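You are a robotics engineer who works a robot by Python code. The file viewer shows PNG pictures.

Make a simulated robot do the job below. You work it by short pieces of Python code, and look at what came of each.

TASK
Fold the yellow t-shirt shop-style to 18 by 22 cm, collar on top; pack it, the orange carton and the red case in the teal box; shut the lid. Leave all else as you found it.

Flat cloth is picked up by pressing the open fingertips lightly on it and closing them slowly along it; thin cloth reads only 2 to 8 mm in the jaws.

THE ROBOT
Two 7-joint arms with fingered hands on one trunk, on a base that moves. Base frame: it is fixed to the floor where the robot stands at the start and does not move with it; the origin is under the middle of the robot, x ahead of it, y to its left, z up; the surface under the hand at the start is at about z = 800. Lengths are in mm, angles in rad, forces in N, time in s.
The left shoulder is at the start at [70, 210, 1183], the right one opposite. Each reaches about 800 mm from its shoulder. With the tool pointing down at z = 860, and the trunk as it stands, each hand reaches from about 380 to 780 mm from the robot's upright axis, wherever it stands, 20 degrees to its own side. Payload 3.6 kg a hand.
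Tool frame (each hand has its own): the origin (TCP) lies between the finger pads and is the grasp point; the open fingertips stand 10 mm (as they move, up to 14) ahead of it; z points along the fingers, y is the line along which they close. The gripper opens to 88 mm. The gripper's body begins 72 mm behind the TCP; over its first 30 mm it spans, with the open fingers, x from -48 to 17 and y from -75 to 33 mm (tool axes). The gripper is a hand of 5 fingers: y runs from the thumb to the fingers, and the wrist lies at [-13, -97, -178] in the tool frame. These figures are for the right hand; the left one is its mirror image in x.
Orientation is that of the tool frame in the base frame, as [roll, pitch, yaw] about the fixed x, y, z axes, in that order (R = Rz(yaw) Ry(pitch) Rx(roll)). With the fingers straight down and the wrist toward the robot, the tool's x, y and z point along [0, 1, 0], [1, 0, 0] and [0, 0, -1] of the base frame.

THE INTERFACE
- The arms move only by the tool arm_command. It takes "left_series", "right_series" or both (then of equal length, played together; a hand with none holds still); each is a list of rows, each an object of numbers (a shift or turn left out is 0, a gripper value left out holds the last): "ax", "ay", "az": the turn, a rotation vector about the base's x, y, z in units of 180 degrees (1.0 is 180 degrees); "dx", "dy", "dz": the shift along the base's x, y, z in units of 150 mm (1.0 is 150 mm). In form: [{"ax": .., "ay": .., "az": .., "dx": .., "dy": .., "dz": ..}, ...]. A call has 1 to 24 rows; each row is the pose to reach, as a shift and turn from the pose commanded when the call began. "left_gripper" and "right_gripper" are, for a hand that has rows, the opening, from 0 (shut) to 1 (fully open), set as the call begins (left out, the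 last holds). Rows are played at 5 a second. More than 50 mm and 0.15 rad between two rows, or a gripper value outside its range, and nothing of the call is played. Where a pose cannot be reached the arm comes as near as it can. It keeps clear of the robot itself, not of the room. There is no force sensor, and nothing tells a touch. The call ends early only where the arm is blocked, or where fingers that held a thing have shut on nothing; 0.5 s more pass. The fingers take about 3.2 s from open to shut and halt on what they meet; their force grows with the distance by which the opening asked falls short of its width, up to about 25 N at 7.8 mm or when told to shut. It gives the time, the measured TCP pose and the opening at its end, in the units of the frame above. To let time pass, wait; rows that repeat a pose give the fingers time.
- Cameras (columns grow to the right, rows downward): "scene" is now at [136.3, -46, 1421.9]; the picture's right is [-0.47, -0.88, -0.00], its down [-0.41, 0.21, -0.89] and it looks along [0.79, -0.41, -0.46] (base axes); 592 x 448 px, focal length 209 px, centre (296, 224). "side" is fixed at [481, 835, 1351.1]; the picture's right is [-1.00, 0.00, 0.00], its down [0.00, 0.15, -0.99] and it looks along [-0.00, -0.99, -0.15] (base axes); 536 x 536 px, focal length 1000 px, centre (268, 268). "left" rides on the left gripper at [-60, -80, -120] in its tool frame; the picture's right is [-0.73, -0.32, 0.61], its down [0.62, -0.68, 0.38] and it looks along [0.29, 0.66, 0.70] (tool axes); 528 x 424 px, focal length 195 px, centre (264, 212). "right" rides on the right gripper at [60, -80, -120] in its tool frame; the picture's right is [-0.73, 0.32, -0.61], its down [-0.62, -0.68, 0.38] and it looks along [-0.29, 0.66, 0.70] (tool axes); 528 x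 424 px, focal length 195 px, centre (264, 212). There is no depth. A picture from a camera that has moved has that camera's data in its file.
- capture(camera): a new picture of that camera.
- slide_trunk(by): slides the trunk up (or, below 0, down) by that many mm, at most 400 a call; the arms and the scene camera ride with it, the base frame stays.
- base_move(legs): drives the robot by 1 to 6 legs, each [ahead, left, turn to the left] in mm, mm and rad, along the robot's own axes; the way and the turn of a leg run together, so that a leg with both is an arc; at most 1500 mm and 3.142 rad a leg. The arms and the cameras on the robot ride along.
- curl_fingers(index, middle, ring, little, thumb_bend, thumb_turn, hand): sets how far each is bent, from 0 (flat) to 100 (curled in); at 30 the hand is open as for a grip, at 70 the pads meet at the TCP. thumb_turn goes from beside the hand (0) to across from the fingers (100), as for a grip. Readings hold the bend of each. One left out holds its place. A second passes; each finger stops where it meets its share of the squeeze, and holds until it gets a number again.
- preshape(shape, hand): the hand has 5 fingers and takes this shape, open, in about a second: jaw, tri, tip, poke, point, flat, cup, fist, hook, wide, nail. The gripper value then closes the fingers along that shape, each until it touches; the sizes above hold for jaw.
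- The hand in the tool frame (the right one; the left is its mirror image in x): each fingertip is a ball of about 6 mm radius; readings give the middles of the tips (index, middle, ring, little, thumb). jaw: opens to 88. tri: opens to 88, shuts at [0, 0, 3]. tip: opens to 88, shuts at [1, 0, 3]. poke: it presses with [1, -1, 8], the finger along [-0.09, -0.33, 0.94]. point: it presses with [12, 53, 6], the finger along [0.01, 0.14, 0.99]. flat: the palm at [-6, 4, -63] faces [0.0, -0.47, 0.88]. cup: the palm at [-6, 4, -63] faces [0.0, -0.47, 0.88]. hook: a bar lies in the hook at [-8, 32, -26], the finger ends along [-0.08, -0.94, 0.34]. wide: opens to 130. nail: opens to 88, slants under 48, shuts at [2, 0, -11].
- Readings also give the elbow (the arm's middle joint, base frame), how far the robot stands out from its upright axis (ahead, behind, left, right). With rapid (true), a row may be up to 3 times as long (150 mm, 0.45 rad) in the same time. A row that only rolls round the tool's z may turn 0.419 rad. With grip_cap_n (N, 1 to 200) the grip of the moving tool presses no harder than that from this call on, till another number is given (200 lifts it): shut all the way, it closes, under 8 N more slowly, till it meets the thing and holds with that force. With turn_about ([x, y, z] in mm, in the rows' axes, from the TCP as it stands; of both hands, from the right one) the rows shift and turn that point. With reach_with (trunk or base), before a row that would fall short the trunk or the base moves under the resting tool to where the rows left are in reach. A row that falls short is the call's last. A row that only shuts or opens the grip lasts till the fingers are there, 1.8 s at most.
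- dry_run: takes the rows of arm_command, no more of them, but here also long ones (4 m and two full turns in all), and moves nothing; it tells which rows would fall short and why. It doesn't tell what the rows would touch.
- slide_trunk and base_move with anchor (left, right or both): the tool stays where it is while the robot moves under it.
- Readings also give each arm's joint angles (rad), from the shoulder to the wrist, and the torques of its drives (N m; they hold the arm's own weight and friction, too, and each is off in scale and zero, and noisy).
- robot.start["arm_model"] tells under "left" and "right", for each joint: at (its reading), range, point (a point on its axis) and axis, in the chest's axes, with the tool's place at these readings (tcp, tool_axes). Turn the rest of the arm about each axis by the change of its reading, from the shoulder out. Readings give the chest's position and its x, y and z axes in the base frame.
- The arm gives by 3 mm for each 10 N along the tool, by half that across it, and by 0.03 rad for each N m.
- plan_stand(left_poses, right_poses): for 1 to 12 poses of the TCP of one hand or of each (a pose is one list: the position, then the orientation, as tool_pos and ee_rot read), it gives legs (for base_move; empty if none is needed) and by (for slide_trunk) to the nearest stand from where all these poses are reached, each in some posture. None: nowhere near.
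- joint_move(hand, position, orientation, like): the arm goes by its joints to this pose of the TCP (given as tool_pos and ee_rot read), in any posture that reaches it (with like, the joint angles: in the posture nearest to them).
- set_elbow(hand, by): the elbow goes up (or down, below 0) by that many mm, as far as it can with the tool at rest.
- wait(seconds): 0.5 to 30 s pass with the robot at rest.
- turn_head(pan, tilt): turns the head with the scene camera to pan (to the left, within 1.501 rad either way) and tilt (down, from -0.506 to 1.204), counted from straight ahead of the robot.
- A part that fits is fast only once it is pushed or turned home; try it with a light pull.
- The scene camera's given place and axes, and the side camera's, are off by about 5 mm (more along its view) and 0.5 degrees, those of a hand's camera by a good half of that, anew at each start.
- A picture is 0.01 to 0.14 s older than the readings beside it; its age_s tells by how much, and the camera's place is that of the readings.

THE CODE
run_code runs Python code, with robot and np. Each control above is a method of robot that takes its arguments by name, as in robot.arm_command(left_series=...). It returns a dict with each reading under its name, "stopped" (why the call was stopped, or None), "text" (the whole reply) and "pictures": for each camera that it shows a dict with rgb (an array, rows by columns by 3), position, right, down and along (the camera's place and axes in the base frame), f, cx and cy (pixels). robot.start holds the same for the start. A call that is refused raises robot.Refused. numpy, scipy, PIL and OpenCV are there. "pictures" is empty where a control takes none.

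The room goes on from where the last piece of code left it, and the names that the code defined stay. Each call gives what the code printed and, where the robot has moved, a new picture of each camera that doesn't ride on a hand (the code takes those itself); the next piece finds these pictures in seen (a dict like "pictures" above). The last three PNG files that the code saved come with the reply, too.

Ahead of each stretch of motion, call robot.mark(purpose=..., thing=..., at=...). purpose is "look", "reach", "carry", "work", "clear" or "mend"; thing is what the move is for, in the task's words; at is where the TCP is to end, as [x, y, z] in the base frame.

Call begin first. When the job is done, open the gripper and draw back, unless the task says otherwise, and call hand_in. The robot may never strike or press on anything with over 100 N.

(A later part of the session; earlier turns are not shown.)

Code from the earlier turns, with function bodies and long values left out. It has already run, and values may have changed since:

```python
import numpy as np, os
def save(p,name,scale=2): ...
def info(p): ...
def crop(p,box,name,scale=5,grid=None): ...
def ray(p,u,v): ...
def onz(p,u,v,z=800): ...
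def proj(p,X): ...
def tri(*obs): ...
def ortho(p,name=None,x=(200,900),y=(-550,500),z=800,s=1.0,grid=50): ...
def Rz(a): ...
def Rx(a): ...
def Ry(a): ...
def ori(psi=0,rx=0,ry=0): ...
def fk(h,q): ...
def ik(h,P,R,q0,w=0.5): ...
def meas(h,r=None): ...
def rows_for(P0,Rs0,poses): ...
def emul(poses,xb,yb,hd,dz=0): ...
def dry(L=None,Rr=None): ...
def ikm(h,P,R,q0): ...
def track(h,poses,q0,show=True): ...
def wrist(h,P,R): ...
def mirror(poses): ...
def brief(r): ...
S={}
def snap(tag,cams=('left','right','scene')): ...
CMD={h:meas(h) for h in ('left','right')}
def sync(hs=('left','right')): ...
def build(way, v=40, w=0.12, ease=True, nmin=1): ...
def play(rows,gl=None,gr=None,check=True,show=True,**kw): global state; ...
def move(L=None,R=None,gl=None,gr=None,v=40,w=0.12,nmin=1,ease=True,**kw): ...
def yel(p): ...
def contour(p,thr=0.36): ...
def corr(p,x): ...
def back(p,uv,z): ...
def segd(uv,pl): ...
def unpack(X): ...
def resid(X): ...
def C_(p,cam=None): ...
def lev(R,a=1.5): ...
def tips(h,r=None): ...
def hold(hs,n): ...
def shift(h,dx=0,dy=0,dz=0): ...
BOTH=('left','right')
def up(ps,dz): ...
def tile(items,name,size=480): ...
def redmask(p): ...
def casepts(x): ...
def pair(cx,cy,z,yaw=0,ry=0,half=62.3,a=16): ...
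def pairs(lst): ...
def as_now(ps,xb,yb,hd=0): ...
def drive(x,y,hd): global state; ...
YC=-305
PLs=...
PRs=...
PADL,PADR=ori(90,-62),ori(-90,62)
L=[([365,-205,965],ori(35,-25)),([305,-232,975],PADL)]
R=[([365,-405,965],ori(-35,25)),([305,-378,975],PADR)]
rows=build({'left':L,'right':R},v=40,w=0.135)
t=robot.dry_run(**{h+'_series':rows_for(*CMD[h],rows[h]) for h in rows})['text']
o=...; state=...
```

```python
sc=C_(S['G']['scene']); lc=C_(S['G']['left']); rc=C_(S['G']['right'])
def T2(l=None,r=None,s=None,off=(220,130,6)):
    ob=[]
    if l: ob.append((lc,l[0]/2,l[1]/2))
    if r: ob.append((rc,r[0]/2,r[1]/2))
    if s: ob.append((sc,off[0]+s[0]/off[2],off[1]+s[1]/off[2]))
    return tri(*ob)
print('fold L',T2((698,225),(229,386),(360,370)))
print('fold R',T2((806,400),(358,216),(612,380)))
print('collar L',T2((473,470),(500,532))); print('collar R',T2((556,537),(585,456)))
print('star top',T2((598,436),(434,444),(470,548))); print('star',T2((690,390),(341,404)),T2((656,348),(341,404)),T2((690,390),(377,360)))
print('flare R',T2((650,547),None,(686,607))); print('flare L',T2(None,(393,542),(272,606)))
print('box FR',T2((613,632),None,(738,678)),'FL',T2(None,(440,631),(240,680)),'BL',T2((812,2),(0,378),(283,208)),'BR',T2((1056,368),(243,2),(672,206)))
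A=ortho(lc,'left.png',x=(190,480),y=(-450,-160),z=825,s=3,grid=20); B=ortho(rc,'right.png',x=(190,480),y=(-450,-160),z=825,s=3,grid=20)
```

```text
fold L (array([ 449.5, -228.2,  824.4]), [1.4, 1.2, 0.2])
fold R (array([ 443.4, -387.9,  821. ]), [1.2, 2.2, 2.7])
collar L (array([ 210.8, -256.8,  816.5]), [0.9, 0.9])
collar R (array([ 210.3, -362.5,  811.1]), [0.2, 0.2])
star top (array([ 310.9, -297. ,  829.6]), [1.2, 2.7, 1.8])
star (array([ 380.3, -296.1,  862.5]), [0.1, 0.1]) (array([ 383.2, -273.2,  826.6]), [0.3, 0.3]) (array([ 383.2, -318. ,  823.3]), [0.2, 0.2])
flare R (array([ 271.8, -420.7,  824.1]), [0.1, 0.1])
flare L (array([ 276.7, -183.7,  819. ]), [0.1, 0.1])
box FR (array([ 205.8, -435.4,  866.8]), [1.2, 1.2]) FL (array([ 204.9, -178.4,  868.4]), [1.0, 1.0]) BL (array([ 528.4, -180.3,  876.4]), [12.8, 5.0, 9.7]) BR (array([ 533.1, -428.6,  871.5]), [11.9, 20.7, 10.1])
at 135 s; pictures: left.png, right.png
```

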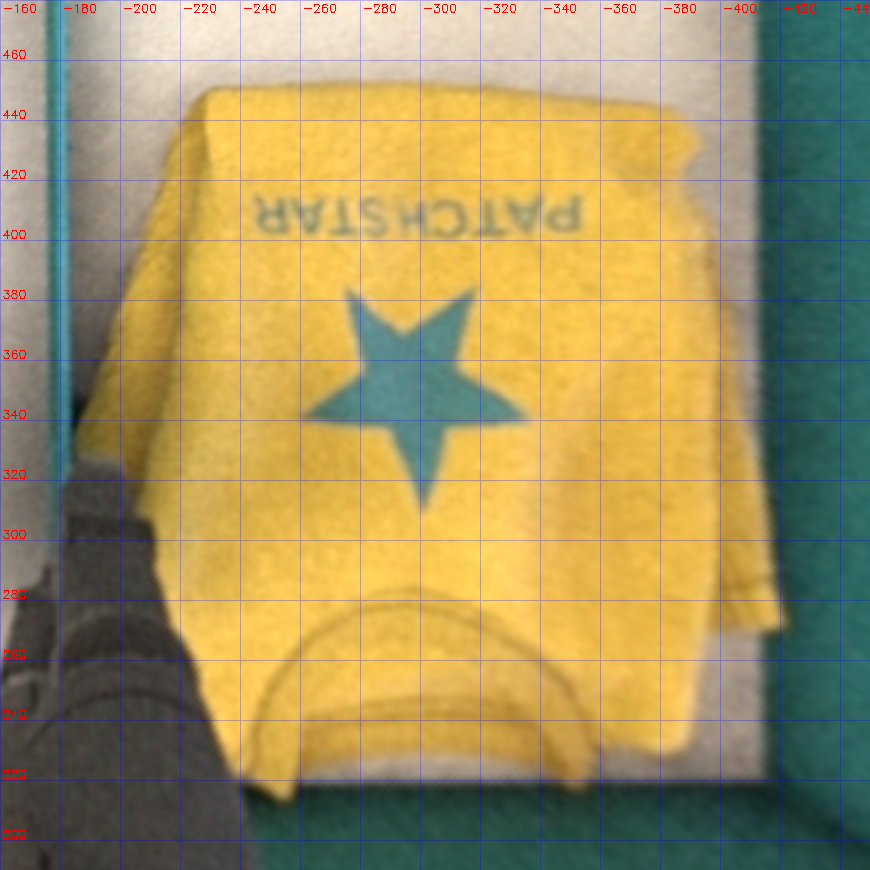

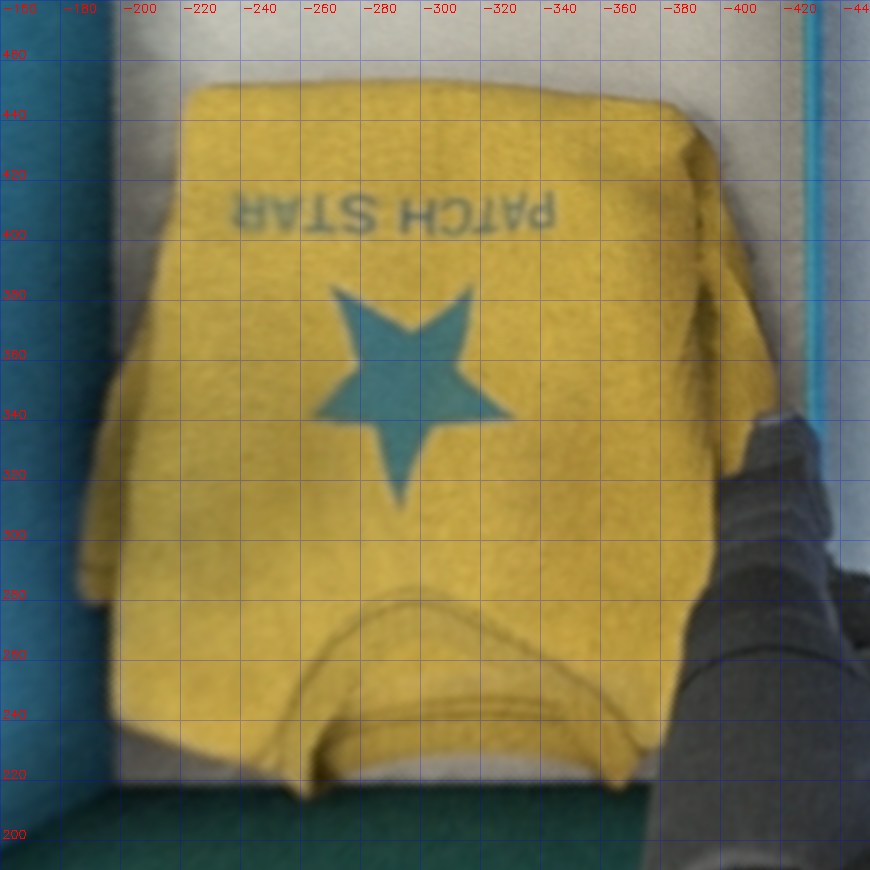

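```python
MID={h:np.array(state[h+'_fingertips'][1]) for h in BOTH}
def pad(h,x,y,z,a):
    R_=ori(90,-a) if h=='left' else ori(-90,a)
    return (np.array([x,y,z],float)-R_@MID[h],R_)
robot.mark(purpose="mend",thing="yellow t-shirt",at=pad('left',300,-214,810,66)[0].round().tolist())
move(L=[pad('left',300,-189,885,53),pad('left',300,-188,845,52),pad('left',300,-188,811,52)],R=[pad('right',296,-423,885,53),pad('right',296,-424,845,52),pad('right',296,-424,811,52)],v=20)
print(tips('left').tolist(),tips('right').tolist())
o=snap('H',('left','right','scene')); save(o['left'],'left.png'); save(o['right'],'right.png'); crop(o['scene'],(240,150,360,270),'a.png',7)
```

```text
t 137.4 stopped stopped in row 6 (right hand): the arm was blocked; the commanded pose is now the measured one base [-213.8, -297.1, -0.001] chest [-208.8, -298.1, 1253.0]
  left [307.3, -257.6, 918.9] [-2.223, -0.007, 3.137] open 80.7 q [1.367, 0.552, -1.747, 1.546, 1.56, -1.061, 2.536] tq [15.54, 0.6, 5.87, 1.54, 0.0, 0.1, 0.24]
  right [307.3, -366.6, 930.5] [-2.276, -0.01, -0.003] open 80.7 q [1.4, 0.621, -1.749, 1.611, 1.531, -1.108, 2.555] tq [11.49, 0.89, 5.29, 0.76, -0.06, 0.2, -0.02]
time: 137.4
left_tool_pos: [307.3, -257.6, 918.9]
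left_ee_rot: [-2.223, -0.007, 3.137]
left_opening: 80.7
left_shape: flat
left_bend: [0.0, 0.0, 2.0, 2.0, 32.0, 0.0]
left_fingertips: [[-9.8, 81.0, -21.6], [8.4, 89.0, -16.3], [26.1, 79.6, -15.9], [46.7, 62.9, -29.9], [-33.8, 47.2, -40.2]]
left_joint angles: [1.367, 0.552, -1.747, 1.546, 1.56, -1.061, 2.536]
left_joint torques: [15.54, 0.6, 5.87, 1.54, 0.0, 0.1, 0.24]
left_elbow: [127.0, 49.0, 1192.0]
right_tool_pos: [307.3, -366.6, 930.5]
right_ee_rot: [-2.276, -0.01, -0.003]
right_opening: 80.7
right_shape: flat
right_bend: [0.0, 0.0, 0.0, 0.0
Traceback (most recent call last):
  File "code57", line 7, in <module>
    move(L=[pad('left',300,-189,885,53),pad('left',300,-188,845,52),pad('left',300,-188,811,52)],R=[pad('right',296,-423,885,53),pad('right',296,-424,845,52),pad('right',296,-424,811,52)],v=20)
    ~~~~^^^^^^^^^^^^^^^^^^^^^^^^^^^^^^^^^^^^^^^^^^^^^^^^^^^^^^^^^^^^^^^^^^^^^^^^^^^^^^^^^^^^^^^^^^^^^^^^^^^^^^^^^^^^^^^^^^^^^^^^^^^^^^^^^^^^^^^^^^^^^^^^^^^^^^^^^^^^^^^^^^^^^^^^^^^^^^^^^^^^^^^^^
  File "code10", line 46, in move
    return play(build(way,v,w,ease,nmin),gl,gr,**kw)
  File "code10", line 38, in play
    brief(state); print(state['text'][:600]); sync(rows.keys()); raise RuntimeError('stopped')
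                                                                 ^^^^^^^^^^^^^^^^^^^^^^^^^^^^^
RuntimeError: stopped
at 138 s; pictures: scene, side
```

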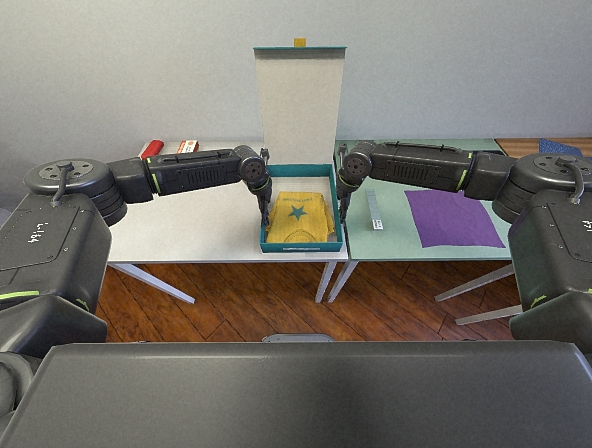

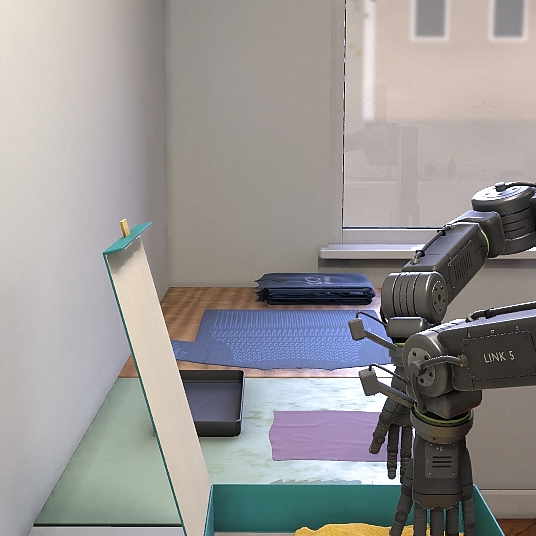

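```python
print(state['text'][600:])
o=snap('H',('left','right','scene')); st=o['scene']['state']; print(st['right_fingertips'],st['left_fingertips'])
print(tips('left',st).tolist(),tips('right',st).tolist())
save(o['left'],'left.png'); save(o['right'],'right.png'); crop(o['scene'],(240,150,360,270),'a.png',7)
```

```text
, 70.0, 0.0]
right_fingertips: [[9.9, 81.6, -20.8], [-8.3, 91.3, -18.1], [-26.4, 82.0, -20.5], [-46.1, 63.3, -29.4], [34.7, 47.9, -39.9]]
right_joint angles: [1.4, 0.621, -1.749, 1.611, 1.531, -1.108, 2.555]
right_joint torques: [11.49, 0.89, 5.29, 0.76, -0.06, 0.2, -0.02]
right_elbow: [120.0, -664.0, 1203.0]
left joints allow a turn about the tool's z of: [3.491, -1.047]
right joints allow a turn about the tool's z of: [1.047, -3.491]
trunk travel left (down, up): [-790.0, 150.0]
robot x, y, heading: [-213.8, -297.1, -0.001]
stands out: [600.0, 270.0, 420.0, 440.0]
chest position: [-208.8, -298.1, 1253.0]
chest axes: [[1.0, 0.0017, -0.0026], [-0.0017, 1.0, -0.0005], [0.0026, 0.0005, 1.0]]
head pan, tilt: [0.0, 1.002]
stopped in row 6 (right hand): the arm was blocked; the commanded pose is now the measured one
Traceback (most recent call last):
  File "code58", line 3, in <module>
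    o=snap('H',('left','right','scene')); st=o['scene']['state']; print(st['right_fingertips'],st['left_fingertips'])
                                                                        ~~^^^^^^^^^^^^^^^^^^^^
KeyError: 'right_fingertips'
at 138 s; pictures: none, as the robot has not moved
```

```python
print(tips('left').tolist(),tips('right').tolist(), state['right_bend'])
save(o['left'],'left.png'); save(o['right'],'right.png'); crop(o['scene'],(240,150,360,270),'a.png',7)
```

```text
[[317.0, -191.3, 867.6], [298.8, -190.6, 858.1], [281.1, -196.5, 865.5], [260.7, -195.4, 887.4], [341.3, -197.2, 905.6]] [[317.5, -435.4, 881.9], [299.4, -439.5, 872.6], [281.2, -435.3, 881.1], [261.3, -429.9, 900.9], [341.9, -428.1, 920.2]] [0.0, 0.0, 0.0, 0.0, 70.0, 0.0]
at 138 s; pictures: left.png, right.png, a.png
```

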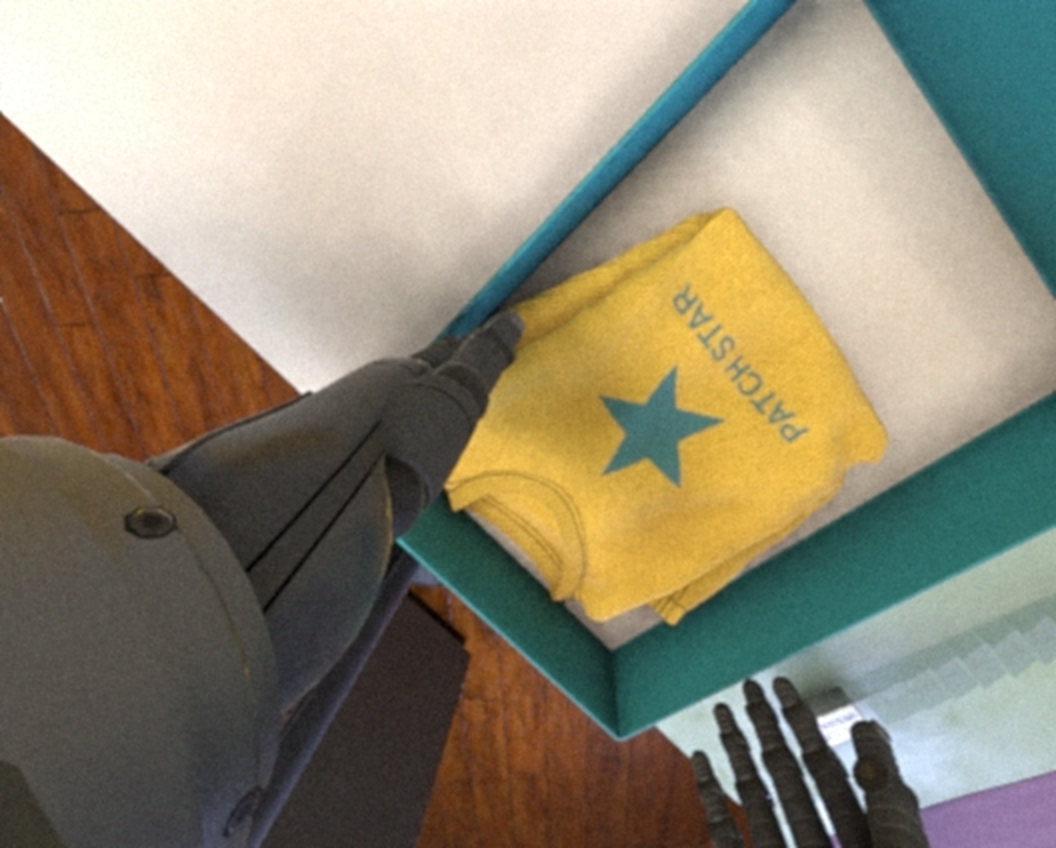

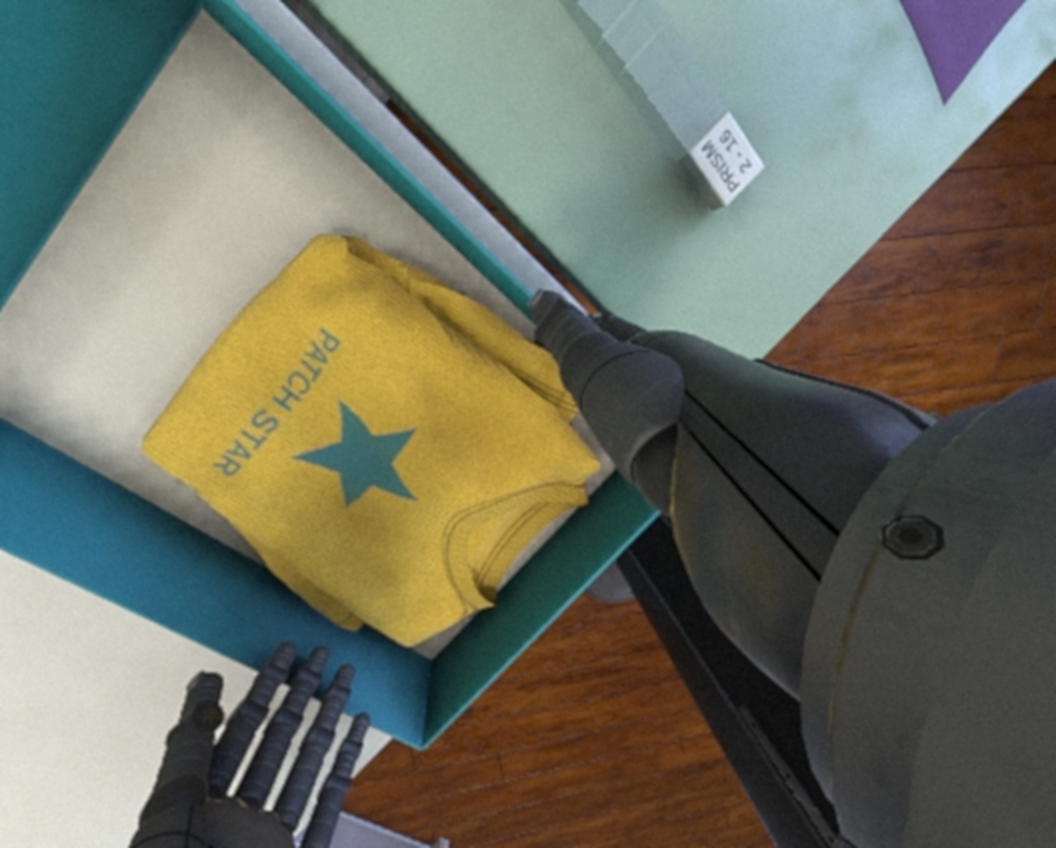

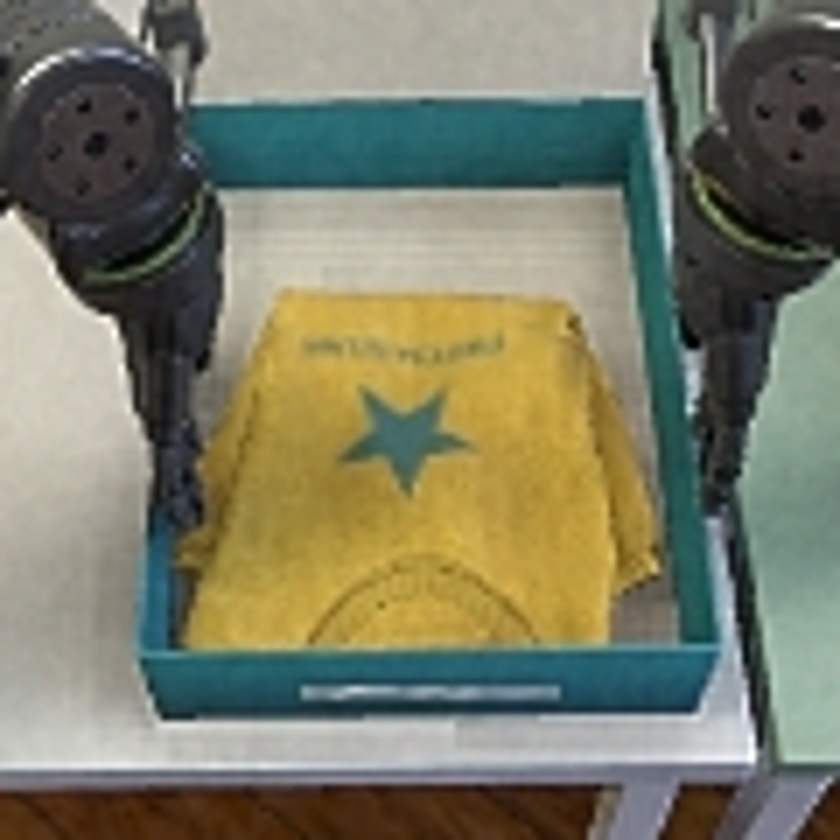

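```python
MID={h:np.array(state[h+'_fingertips'][1]) for h in BOTH}
robot.mark(purpose="mend",thing="yellow t-shirt",at=pad('left',300,-188,811,52)[0].round().tolist())
move(L=[pad('left',300,-189,857,52),pad('left',300,-188,855,52),pad('left',300,-188,840,52),pad('left',300,-188,811,52)],
     R=[pad('right',298,-436,884,51),pad('right',297,-422,880,52),pad('right',296,-423.5,845,52),pad('right',296,-424,811,52)],v=14)
print(tips('left').tolist(),tips('right').tolist())
o=snap('I',('left','right','scene')); save(o['left'],'left.png'); save(o['right'],'right.png'); crop(o['scene'],(240,150,360,270),'a.png',7)
```

```text
t 139.9 stopped None base [-213.8, -297.1, -0.001] chest [-208.8, -298.7, 1253.3]
  left [308.1, -256.5, 872.1] [-2.238, -0.001, 3.137] open 80.7 q [1.283, 0.511, -1.77, 1.457, 1.506, -0.997, 2.505] tq [13.7, 1.42, 3.15, 0.08, -0.3, -0.18, 0.23]
  right [303.5, -352.3, 873.8] [-2.22, -0.003, -0.001] open 80.7 q [1.281, 0.565, -1.77, 1.503, 1.508, -0.976, 2.498] tq [11.93, 1.48, 4.77, 0.11, -0.13, -0.42, 0.02]
[[318.2, -189.5, 821.8], [299.4, -190.4, 812.9], [282.2, -194.6, 819.4], [261.7, -193.9, 841.2], [342.2, -195.9, 859.9]] [[313.5, -418.2, 821.4], [294.8, -417.5, 813.0], [277.2, -418.2, 820.8], [257.4, -413.9, 841.0], [338.2, -413.1, 859.9]]
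at 140 s; pictures: scene, side, left.png, right.png, a.png
```

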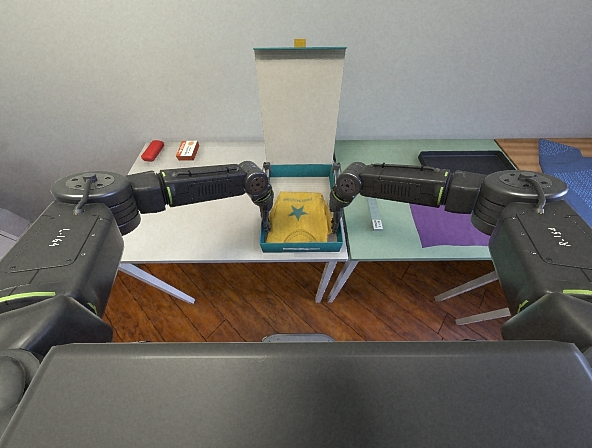

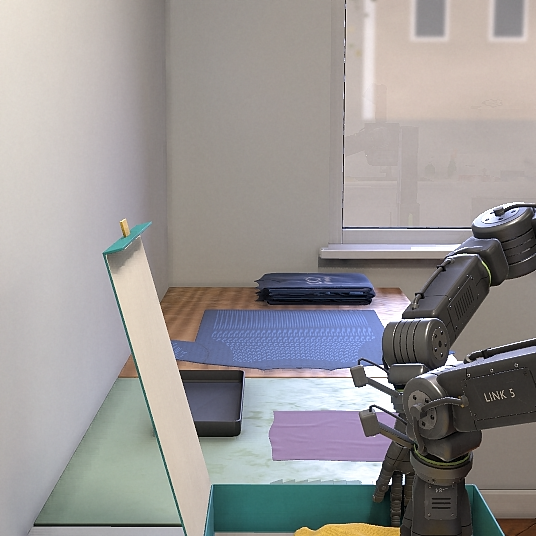

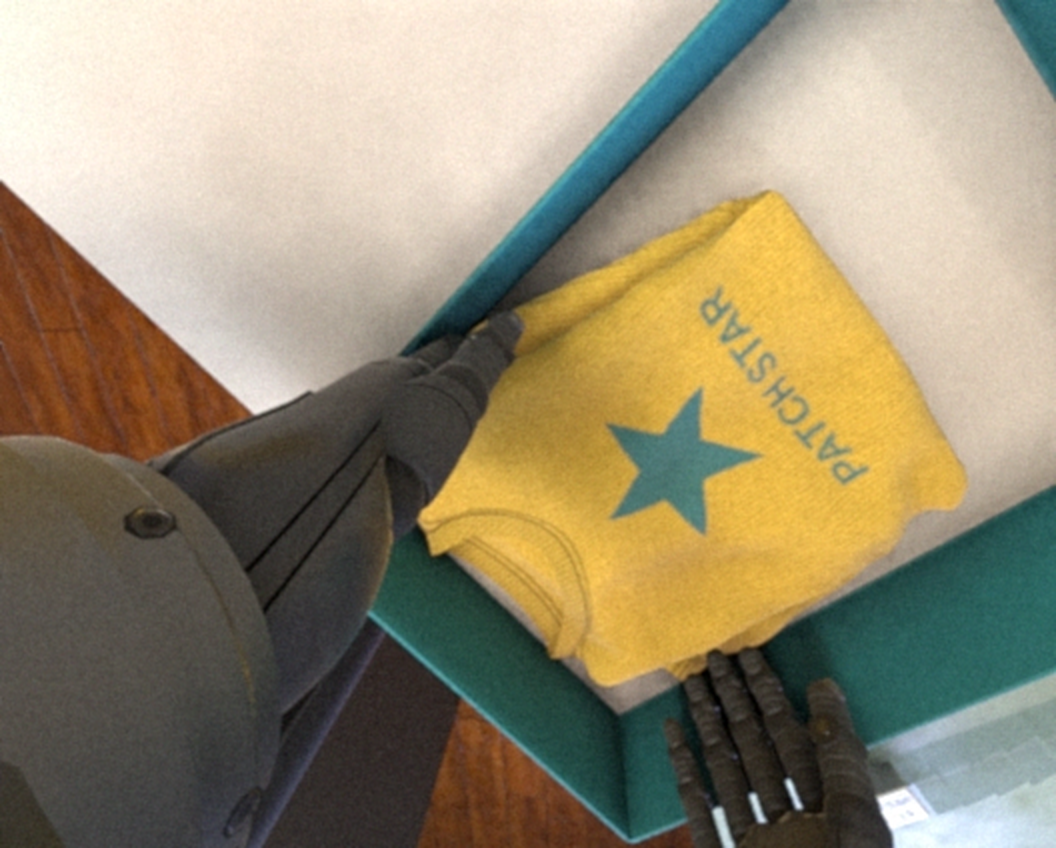

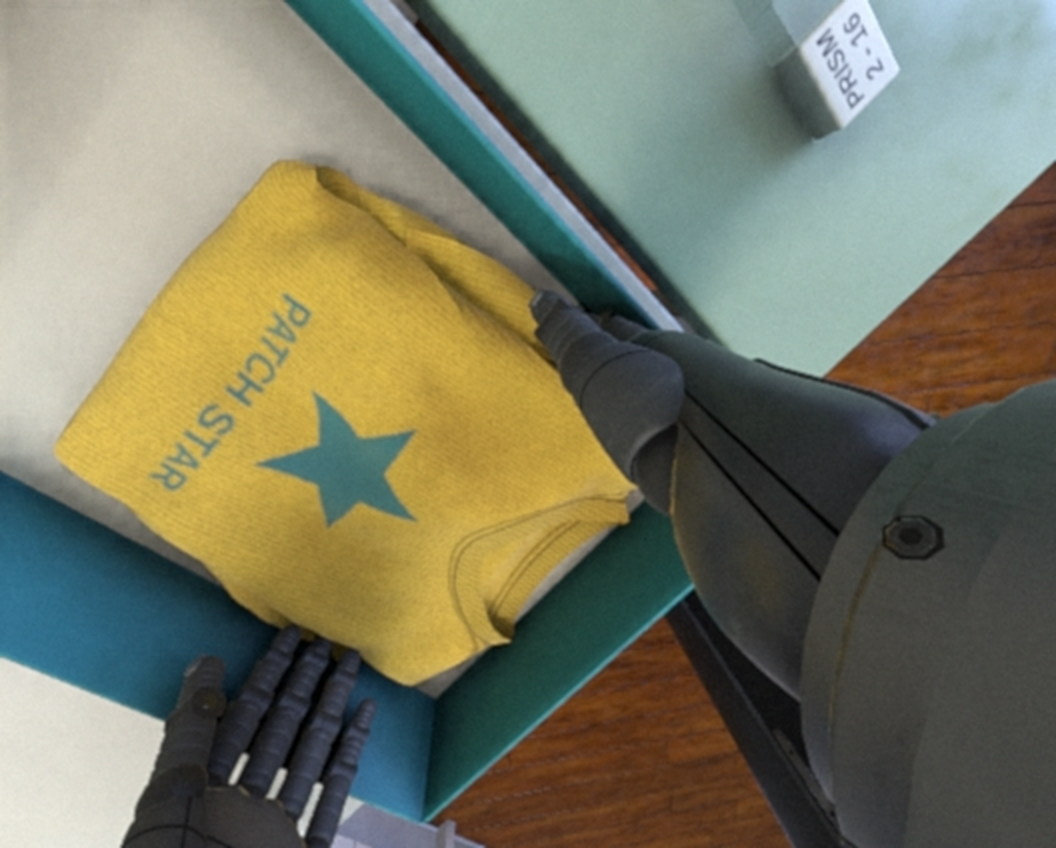

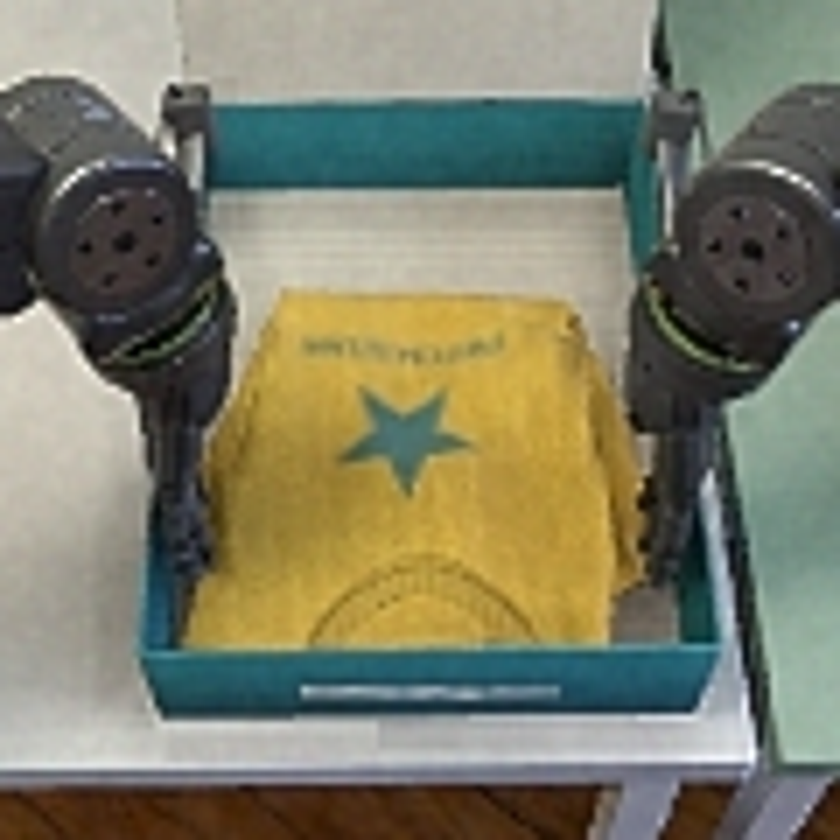

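```python
MID={h:np.array(state[h+'_fingertips'][1]) for h in BOTH}
robot.mark(purpose="mend",thing="yellow t-shirt",at=pad('left',300,-226,812,72)[0].round().tolist())
move(L=[pad('left',300,-204,812,58),pad('left',300,-226,812,72)],R=[pad('right',296,-402,812,58),pad('right',296,-380,812,72)],v=8,w=0.06)
print(tips('left').tolist(),tips('right').tolist())
o=snap('J',('left','right','scene')); save(o['left'],'left.png'); save(o['right'],'right.png'); crop(o['scene'],(240,150,360,270),'a.png',7)
```

```text
t 142.1 stopped None base [-213.8, -297.2, -0.001] chest [-208.8, -298.8, 1253.6]
  left [309.4, -267.5, 891.2] [-1.894, -0.002, 3.14] open 80.7 q [1.141, 0.614, -1.607, 1.442, 1.754, -0.827, 2.189] tq [12.02, 1.7, 3.67, 2.25, 0.05, 0.06, 0.25]
  right [304.2, -338.1, 892.8] [-1.871, 0.002, 0.005] open 80.7 q [1.119, 0.654, -1.585, 1.471, 1.768, -0.824, 2.157] tq [12.65, 0.91, 6.12, 1.45, 0.24, 0.21, -0.03]
[[319.1, -221.3, 821.2], [301.3, -227.1, 813.3], [282.0, -226.5, 821.5], [262.7, -219.1, 841.1], [343.2, -214.4, 859.1]] [[314.2, -382.1, 821.0], [295.1, -378.1, 813.0], [277.9, -382.1, 820.6], [258.2, -385.1, 841.1], [339.1, -390.2, 858.8]]
at 142 s; pictures: scene, side, left.png, right.png, a.png
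```

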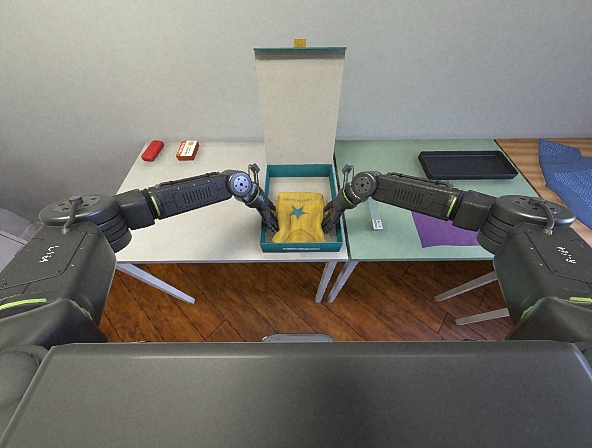

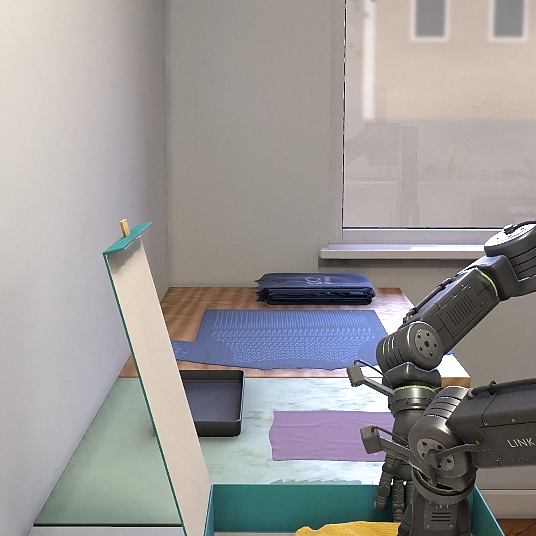

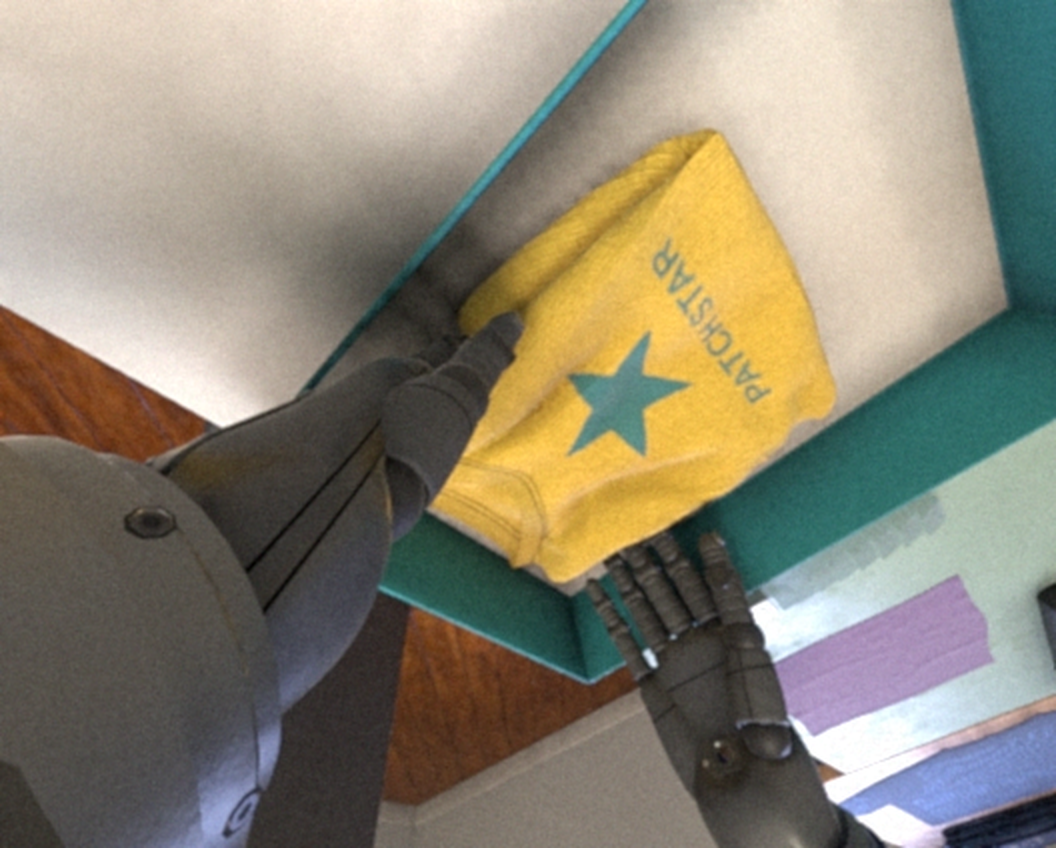

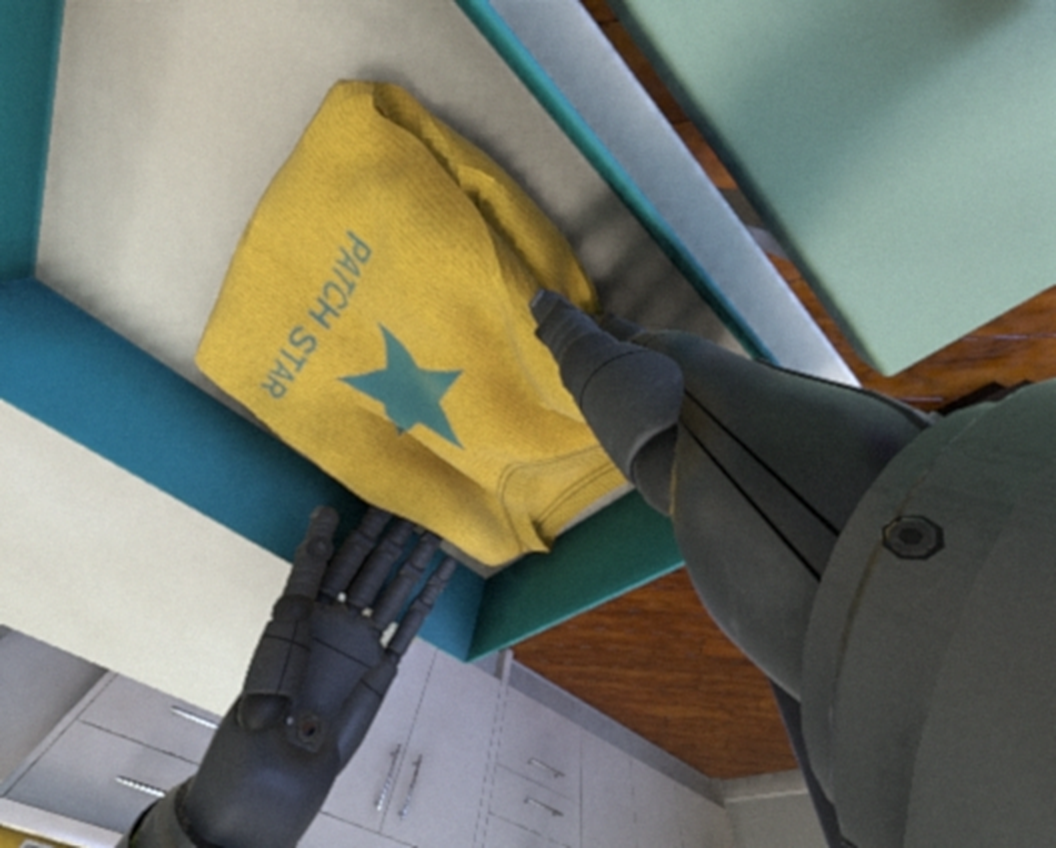

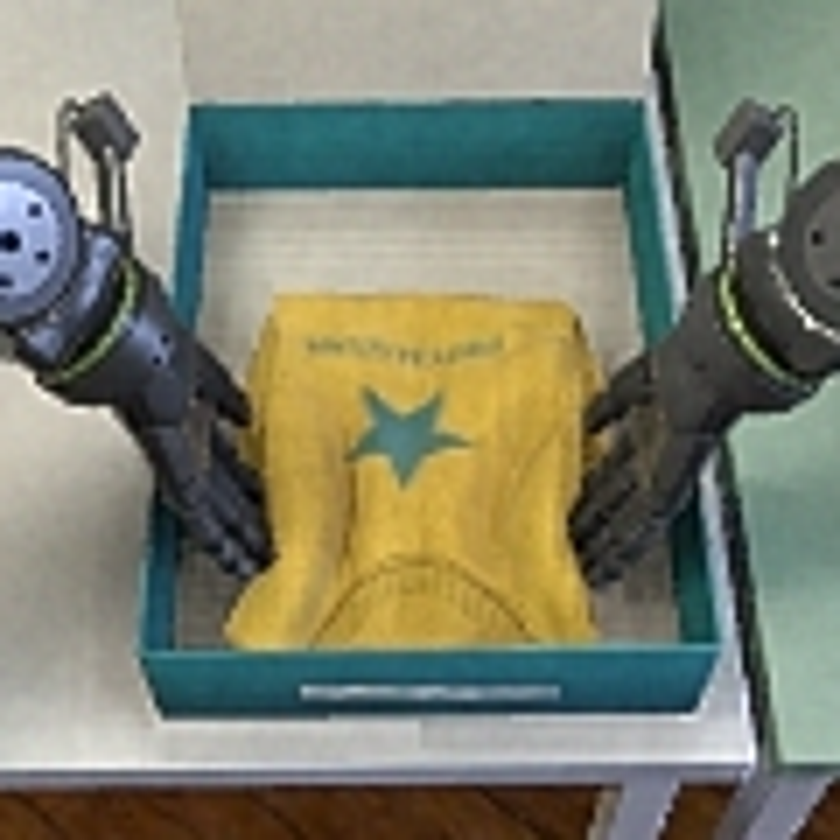

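```python
robot.mark(purpose="mend",thing="yellow t-shirt",at=pad('left',305,-203,850,56)[0].round().tolist())
move(L=[pad('left',300,-224,818,68),pad('left',301,-208,828,60),pad('left',305,-200,855,56)],R=[pad('right',296,-382,818,68),pad('right',297,-398,828,60),pad('right',301,-408,855,56)],v=10,w=0.08)
o=snap('K',('left','right','scene')); ortho(C_(o['left']),'left.png',x=(190,480),y=(-450,-160),z=820,s=3,grid=20); ortho(C_(o['right']),'right.png',x=(190,480),y=(-450,-160),z=820,s=3,grid=20); crop(o['scene'],(240,150,360,270),'a.png',7)
```

```text
t 143.9 stopped None base [-213.8, -297.1, -0.001] chest [-207.9, -298.9, 1254.4]
  left [314.1, -262.3, 918.7] [-2.164, 0.0, -3.142] open 80.7 q [1.326, 0.56, -1.707, 1.522, 1.574, -1.023, 2.491] tq [15.94, 0.4, 6.13, 1.45, 0.1, 0.09, 0.18]
  right [309.0, -345.9, 921.1] [-2.15, -0.001, 0.004] open 80.7 q [1.332, 0.609, -1.716, 1.562, 1.587, -1.007, 2.475] tq [12.2, 0.36, 6.41, 0.77, 0.08, 0.26, -0.05]
at 144 s; pictures: scene, side, left.png, right.png, a.png
```

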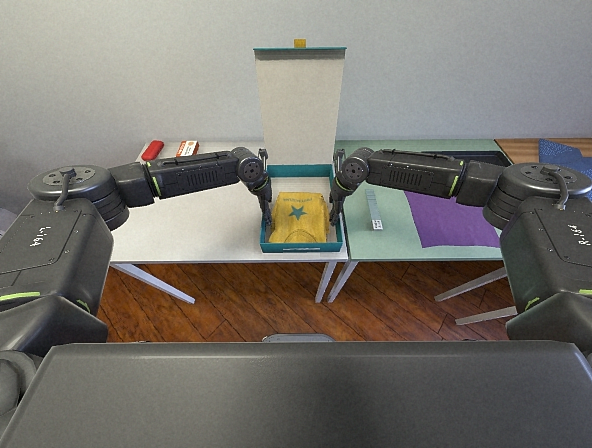

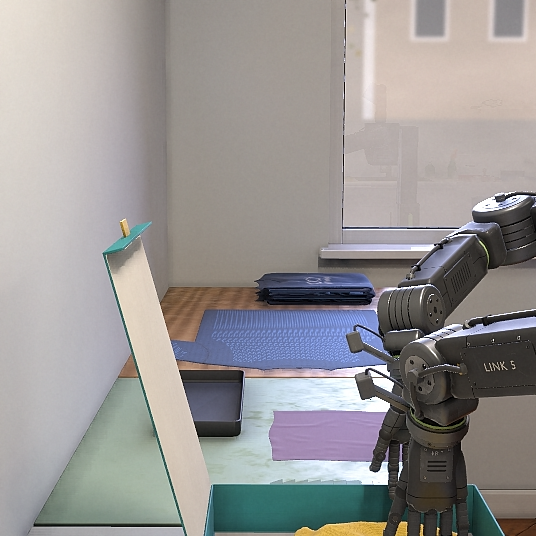

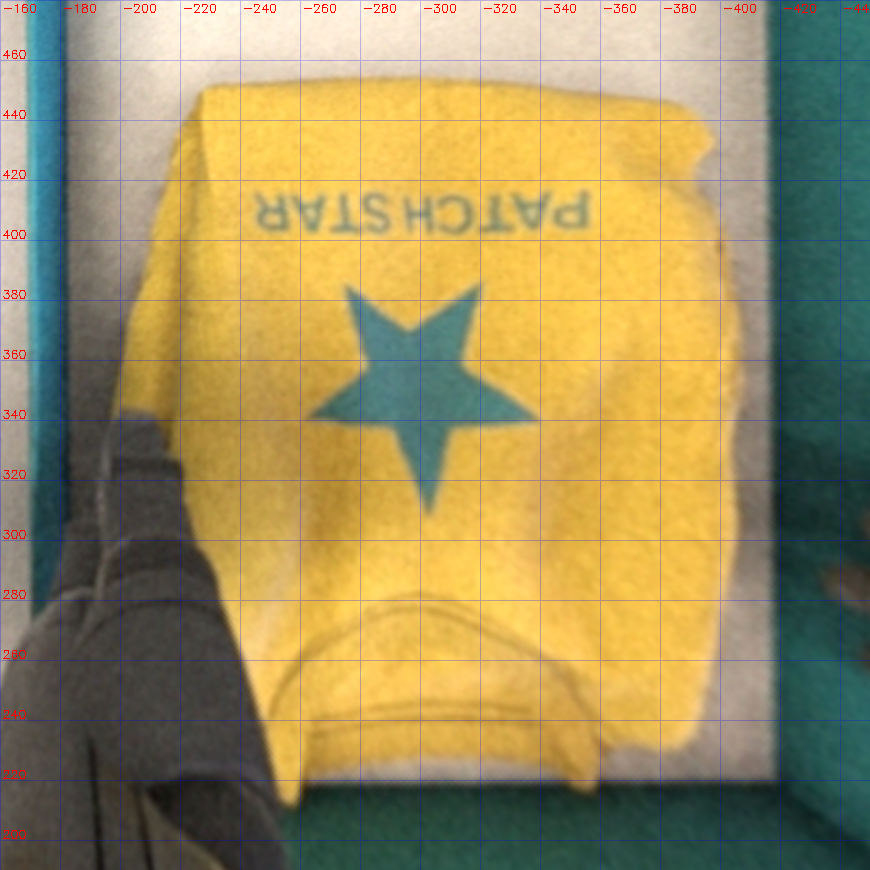

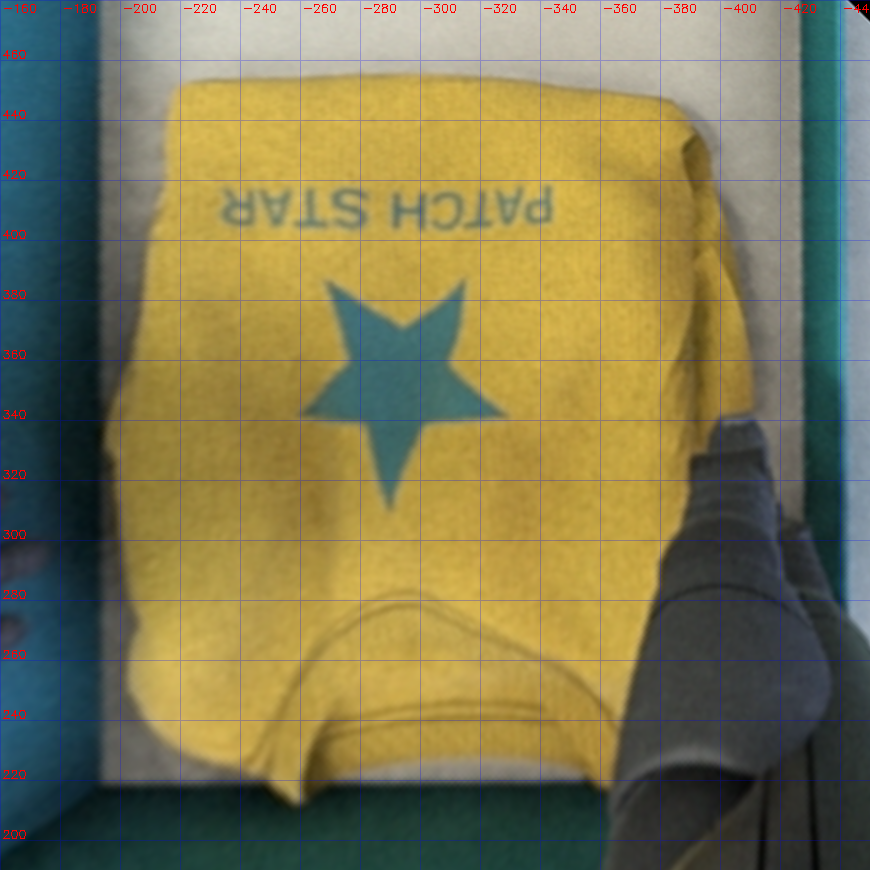

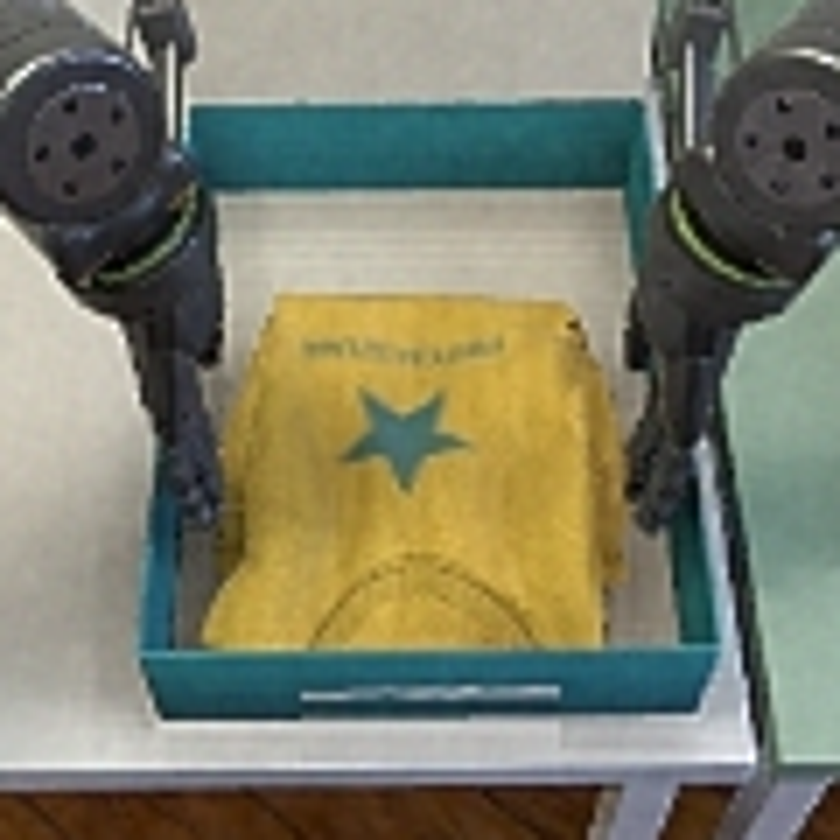

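```python
robot.mark(purpose="mend",thing="yellow t-shirt",at=pad('left',338,-243,812,90)[0].round().tolist())
L=[pad('left',338,-198,838,60),pad('left',338,-201,812,64),pad('left',338,-220,812,78),pad('left',338,-243,812,90)]
R=[pad('right',336,-412,838,60),pad('right',336,-408,812,64),pad('right',336,-388,812,78),pad('right',336,-364,812,90)]
move(L=L,R=R,v=12,w=0.08)
print(tips('left').tolist(),tips('right').tolist())
o=snap('L',('left','right','scene')); save(o['left'],'left.png'); save(o['right'],'right.png'); crop(o['scene'],(240,150,360,270),'a.png',7)
```

```text
t 147.1 stopped None base [-213.8, -297.1, -0.001] chest [-209.5, -298.4, 1254.4]
  left [347.4, -256.8, 901.5] [-1.581, 0.002, -3.138] open 80.7 q [0.951, 0.545, -1.319, 1.121, 2.098, -0.932, 1.672] tq [10.34, 1.39, 1.45, 2.01, -0.18, -0.03, 0.21]
  right [343.8, -348.4, 901.4] [-1.559, -0.003, 0.0] open 80.7 q [0.93, 0.569, -1.3, 1.127, 2.126, -0.942, 1.635] tq [12.56, 1.73, 4.87, 2.6, 0.32, 0.04, 0.04]
[[357.3, -234.3, 820.7], [338.4, -234.4, 811.6], [320.4, -240.4, 823.0], [300.7, -226.4, 838.8], [381.1, -216.0, 854.8]] [[353.9, -368.2, 819.6], [334.6, -363.0, 811.9], [317.6, -367.9, 819.1], [297.9, -377.1, 837.6], [378.6, -387.7, 853.1]]
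at 148 s; pictures: scene, side, left.png, right.png, a.png
```

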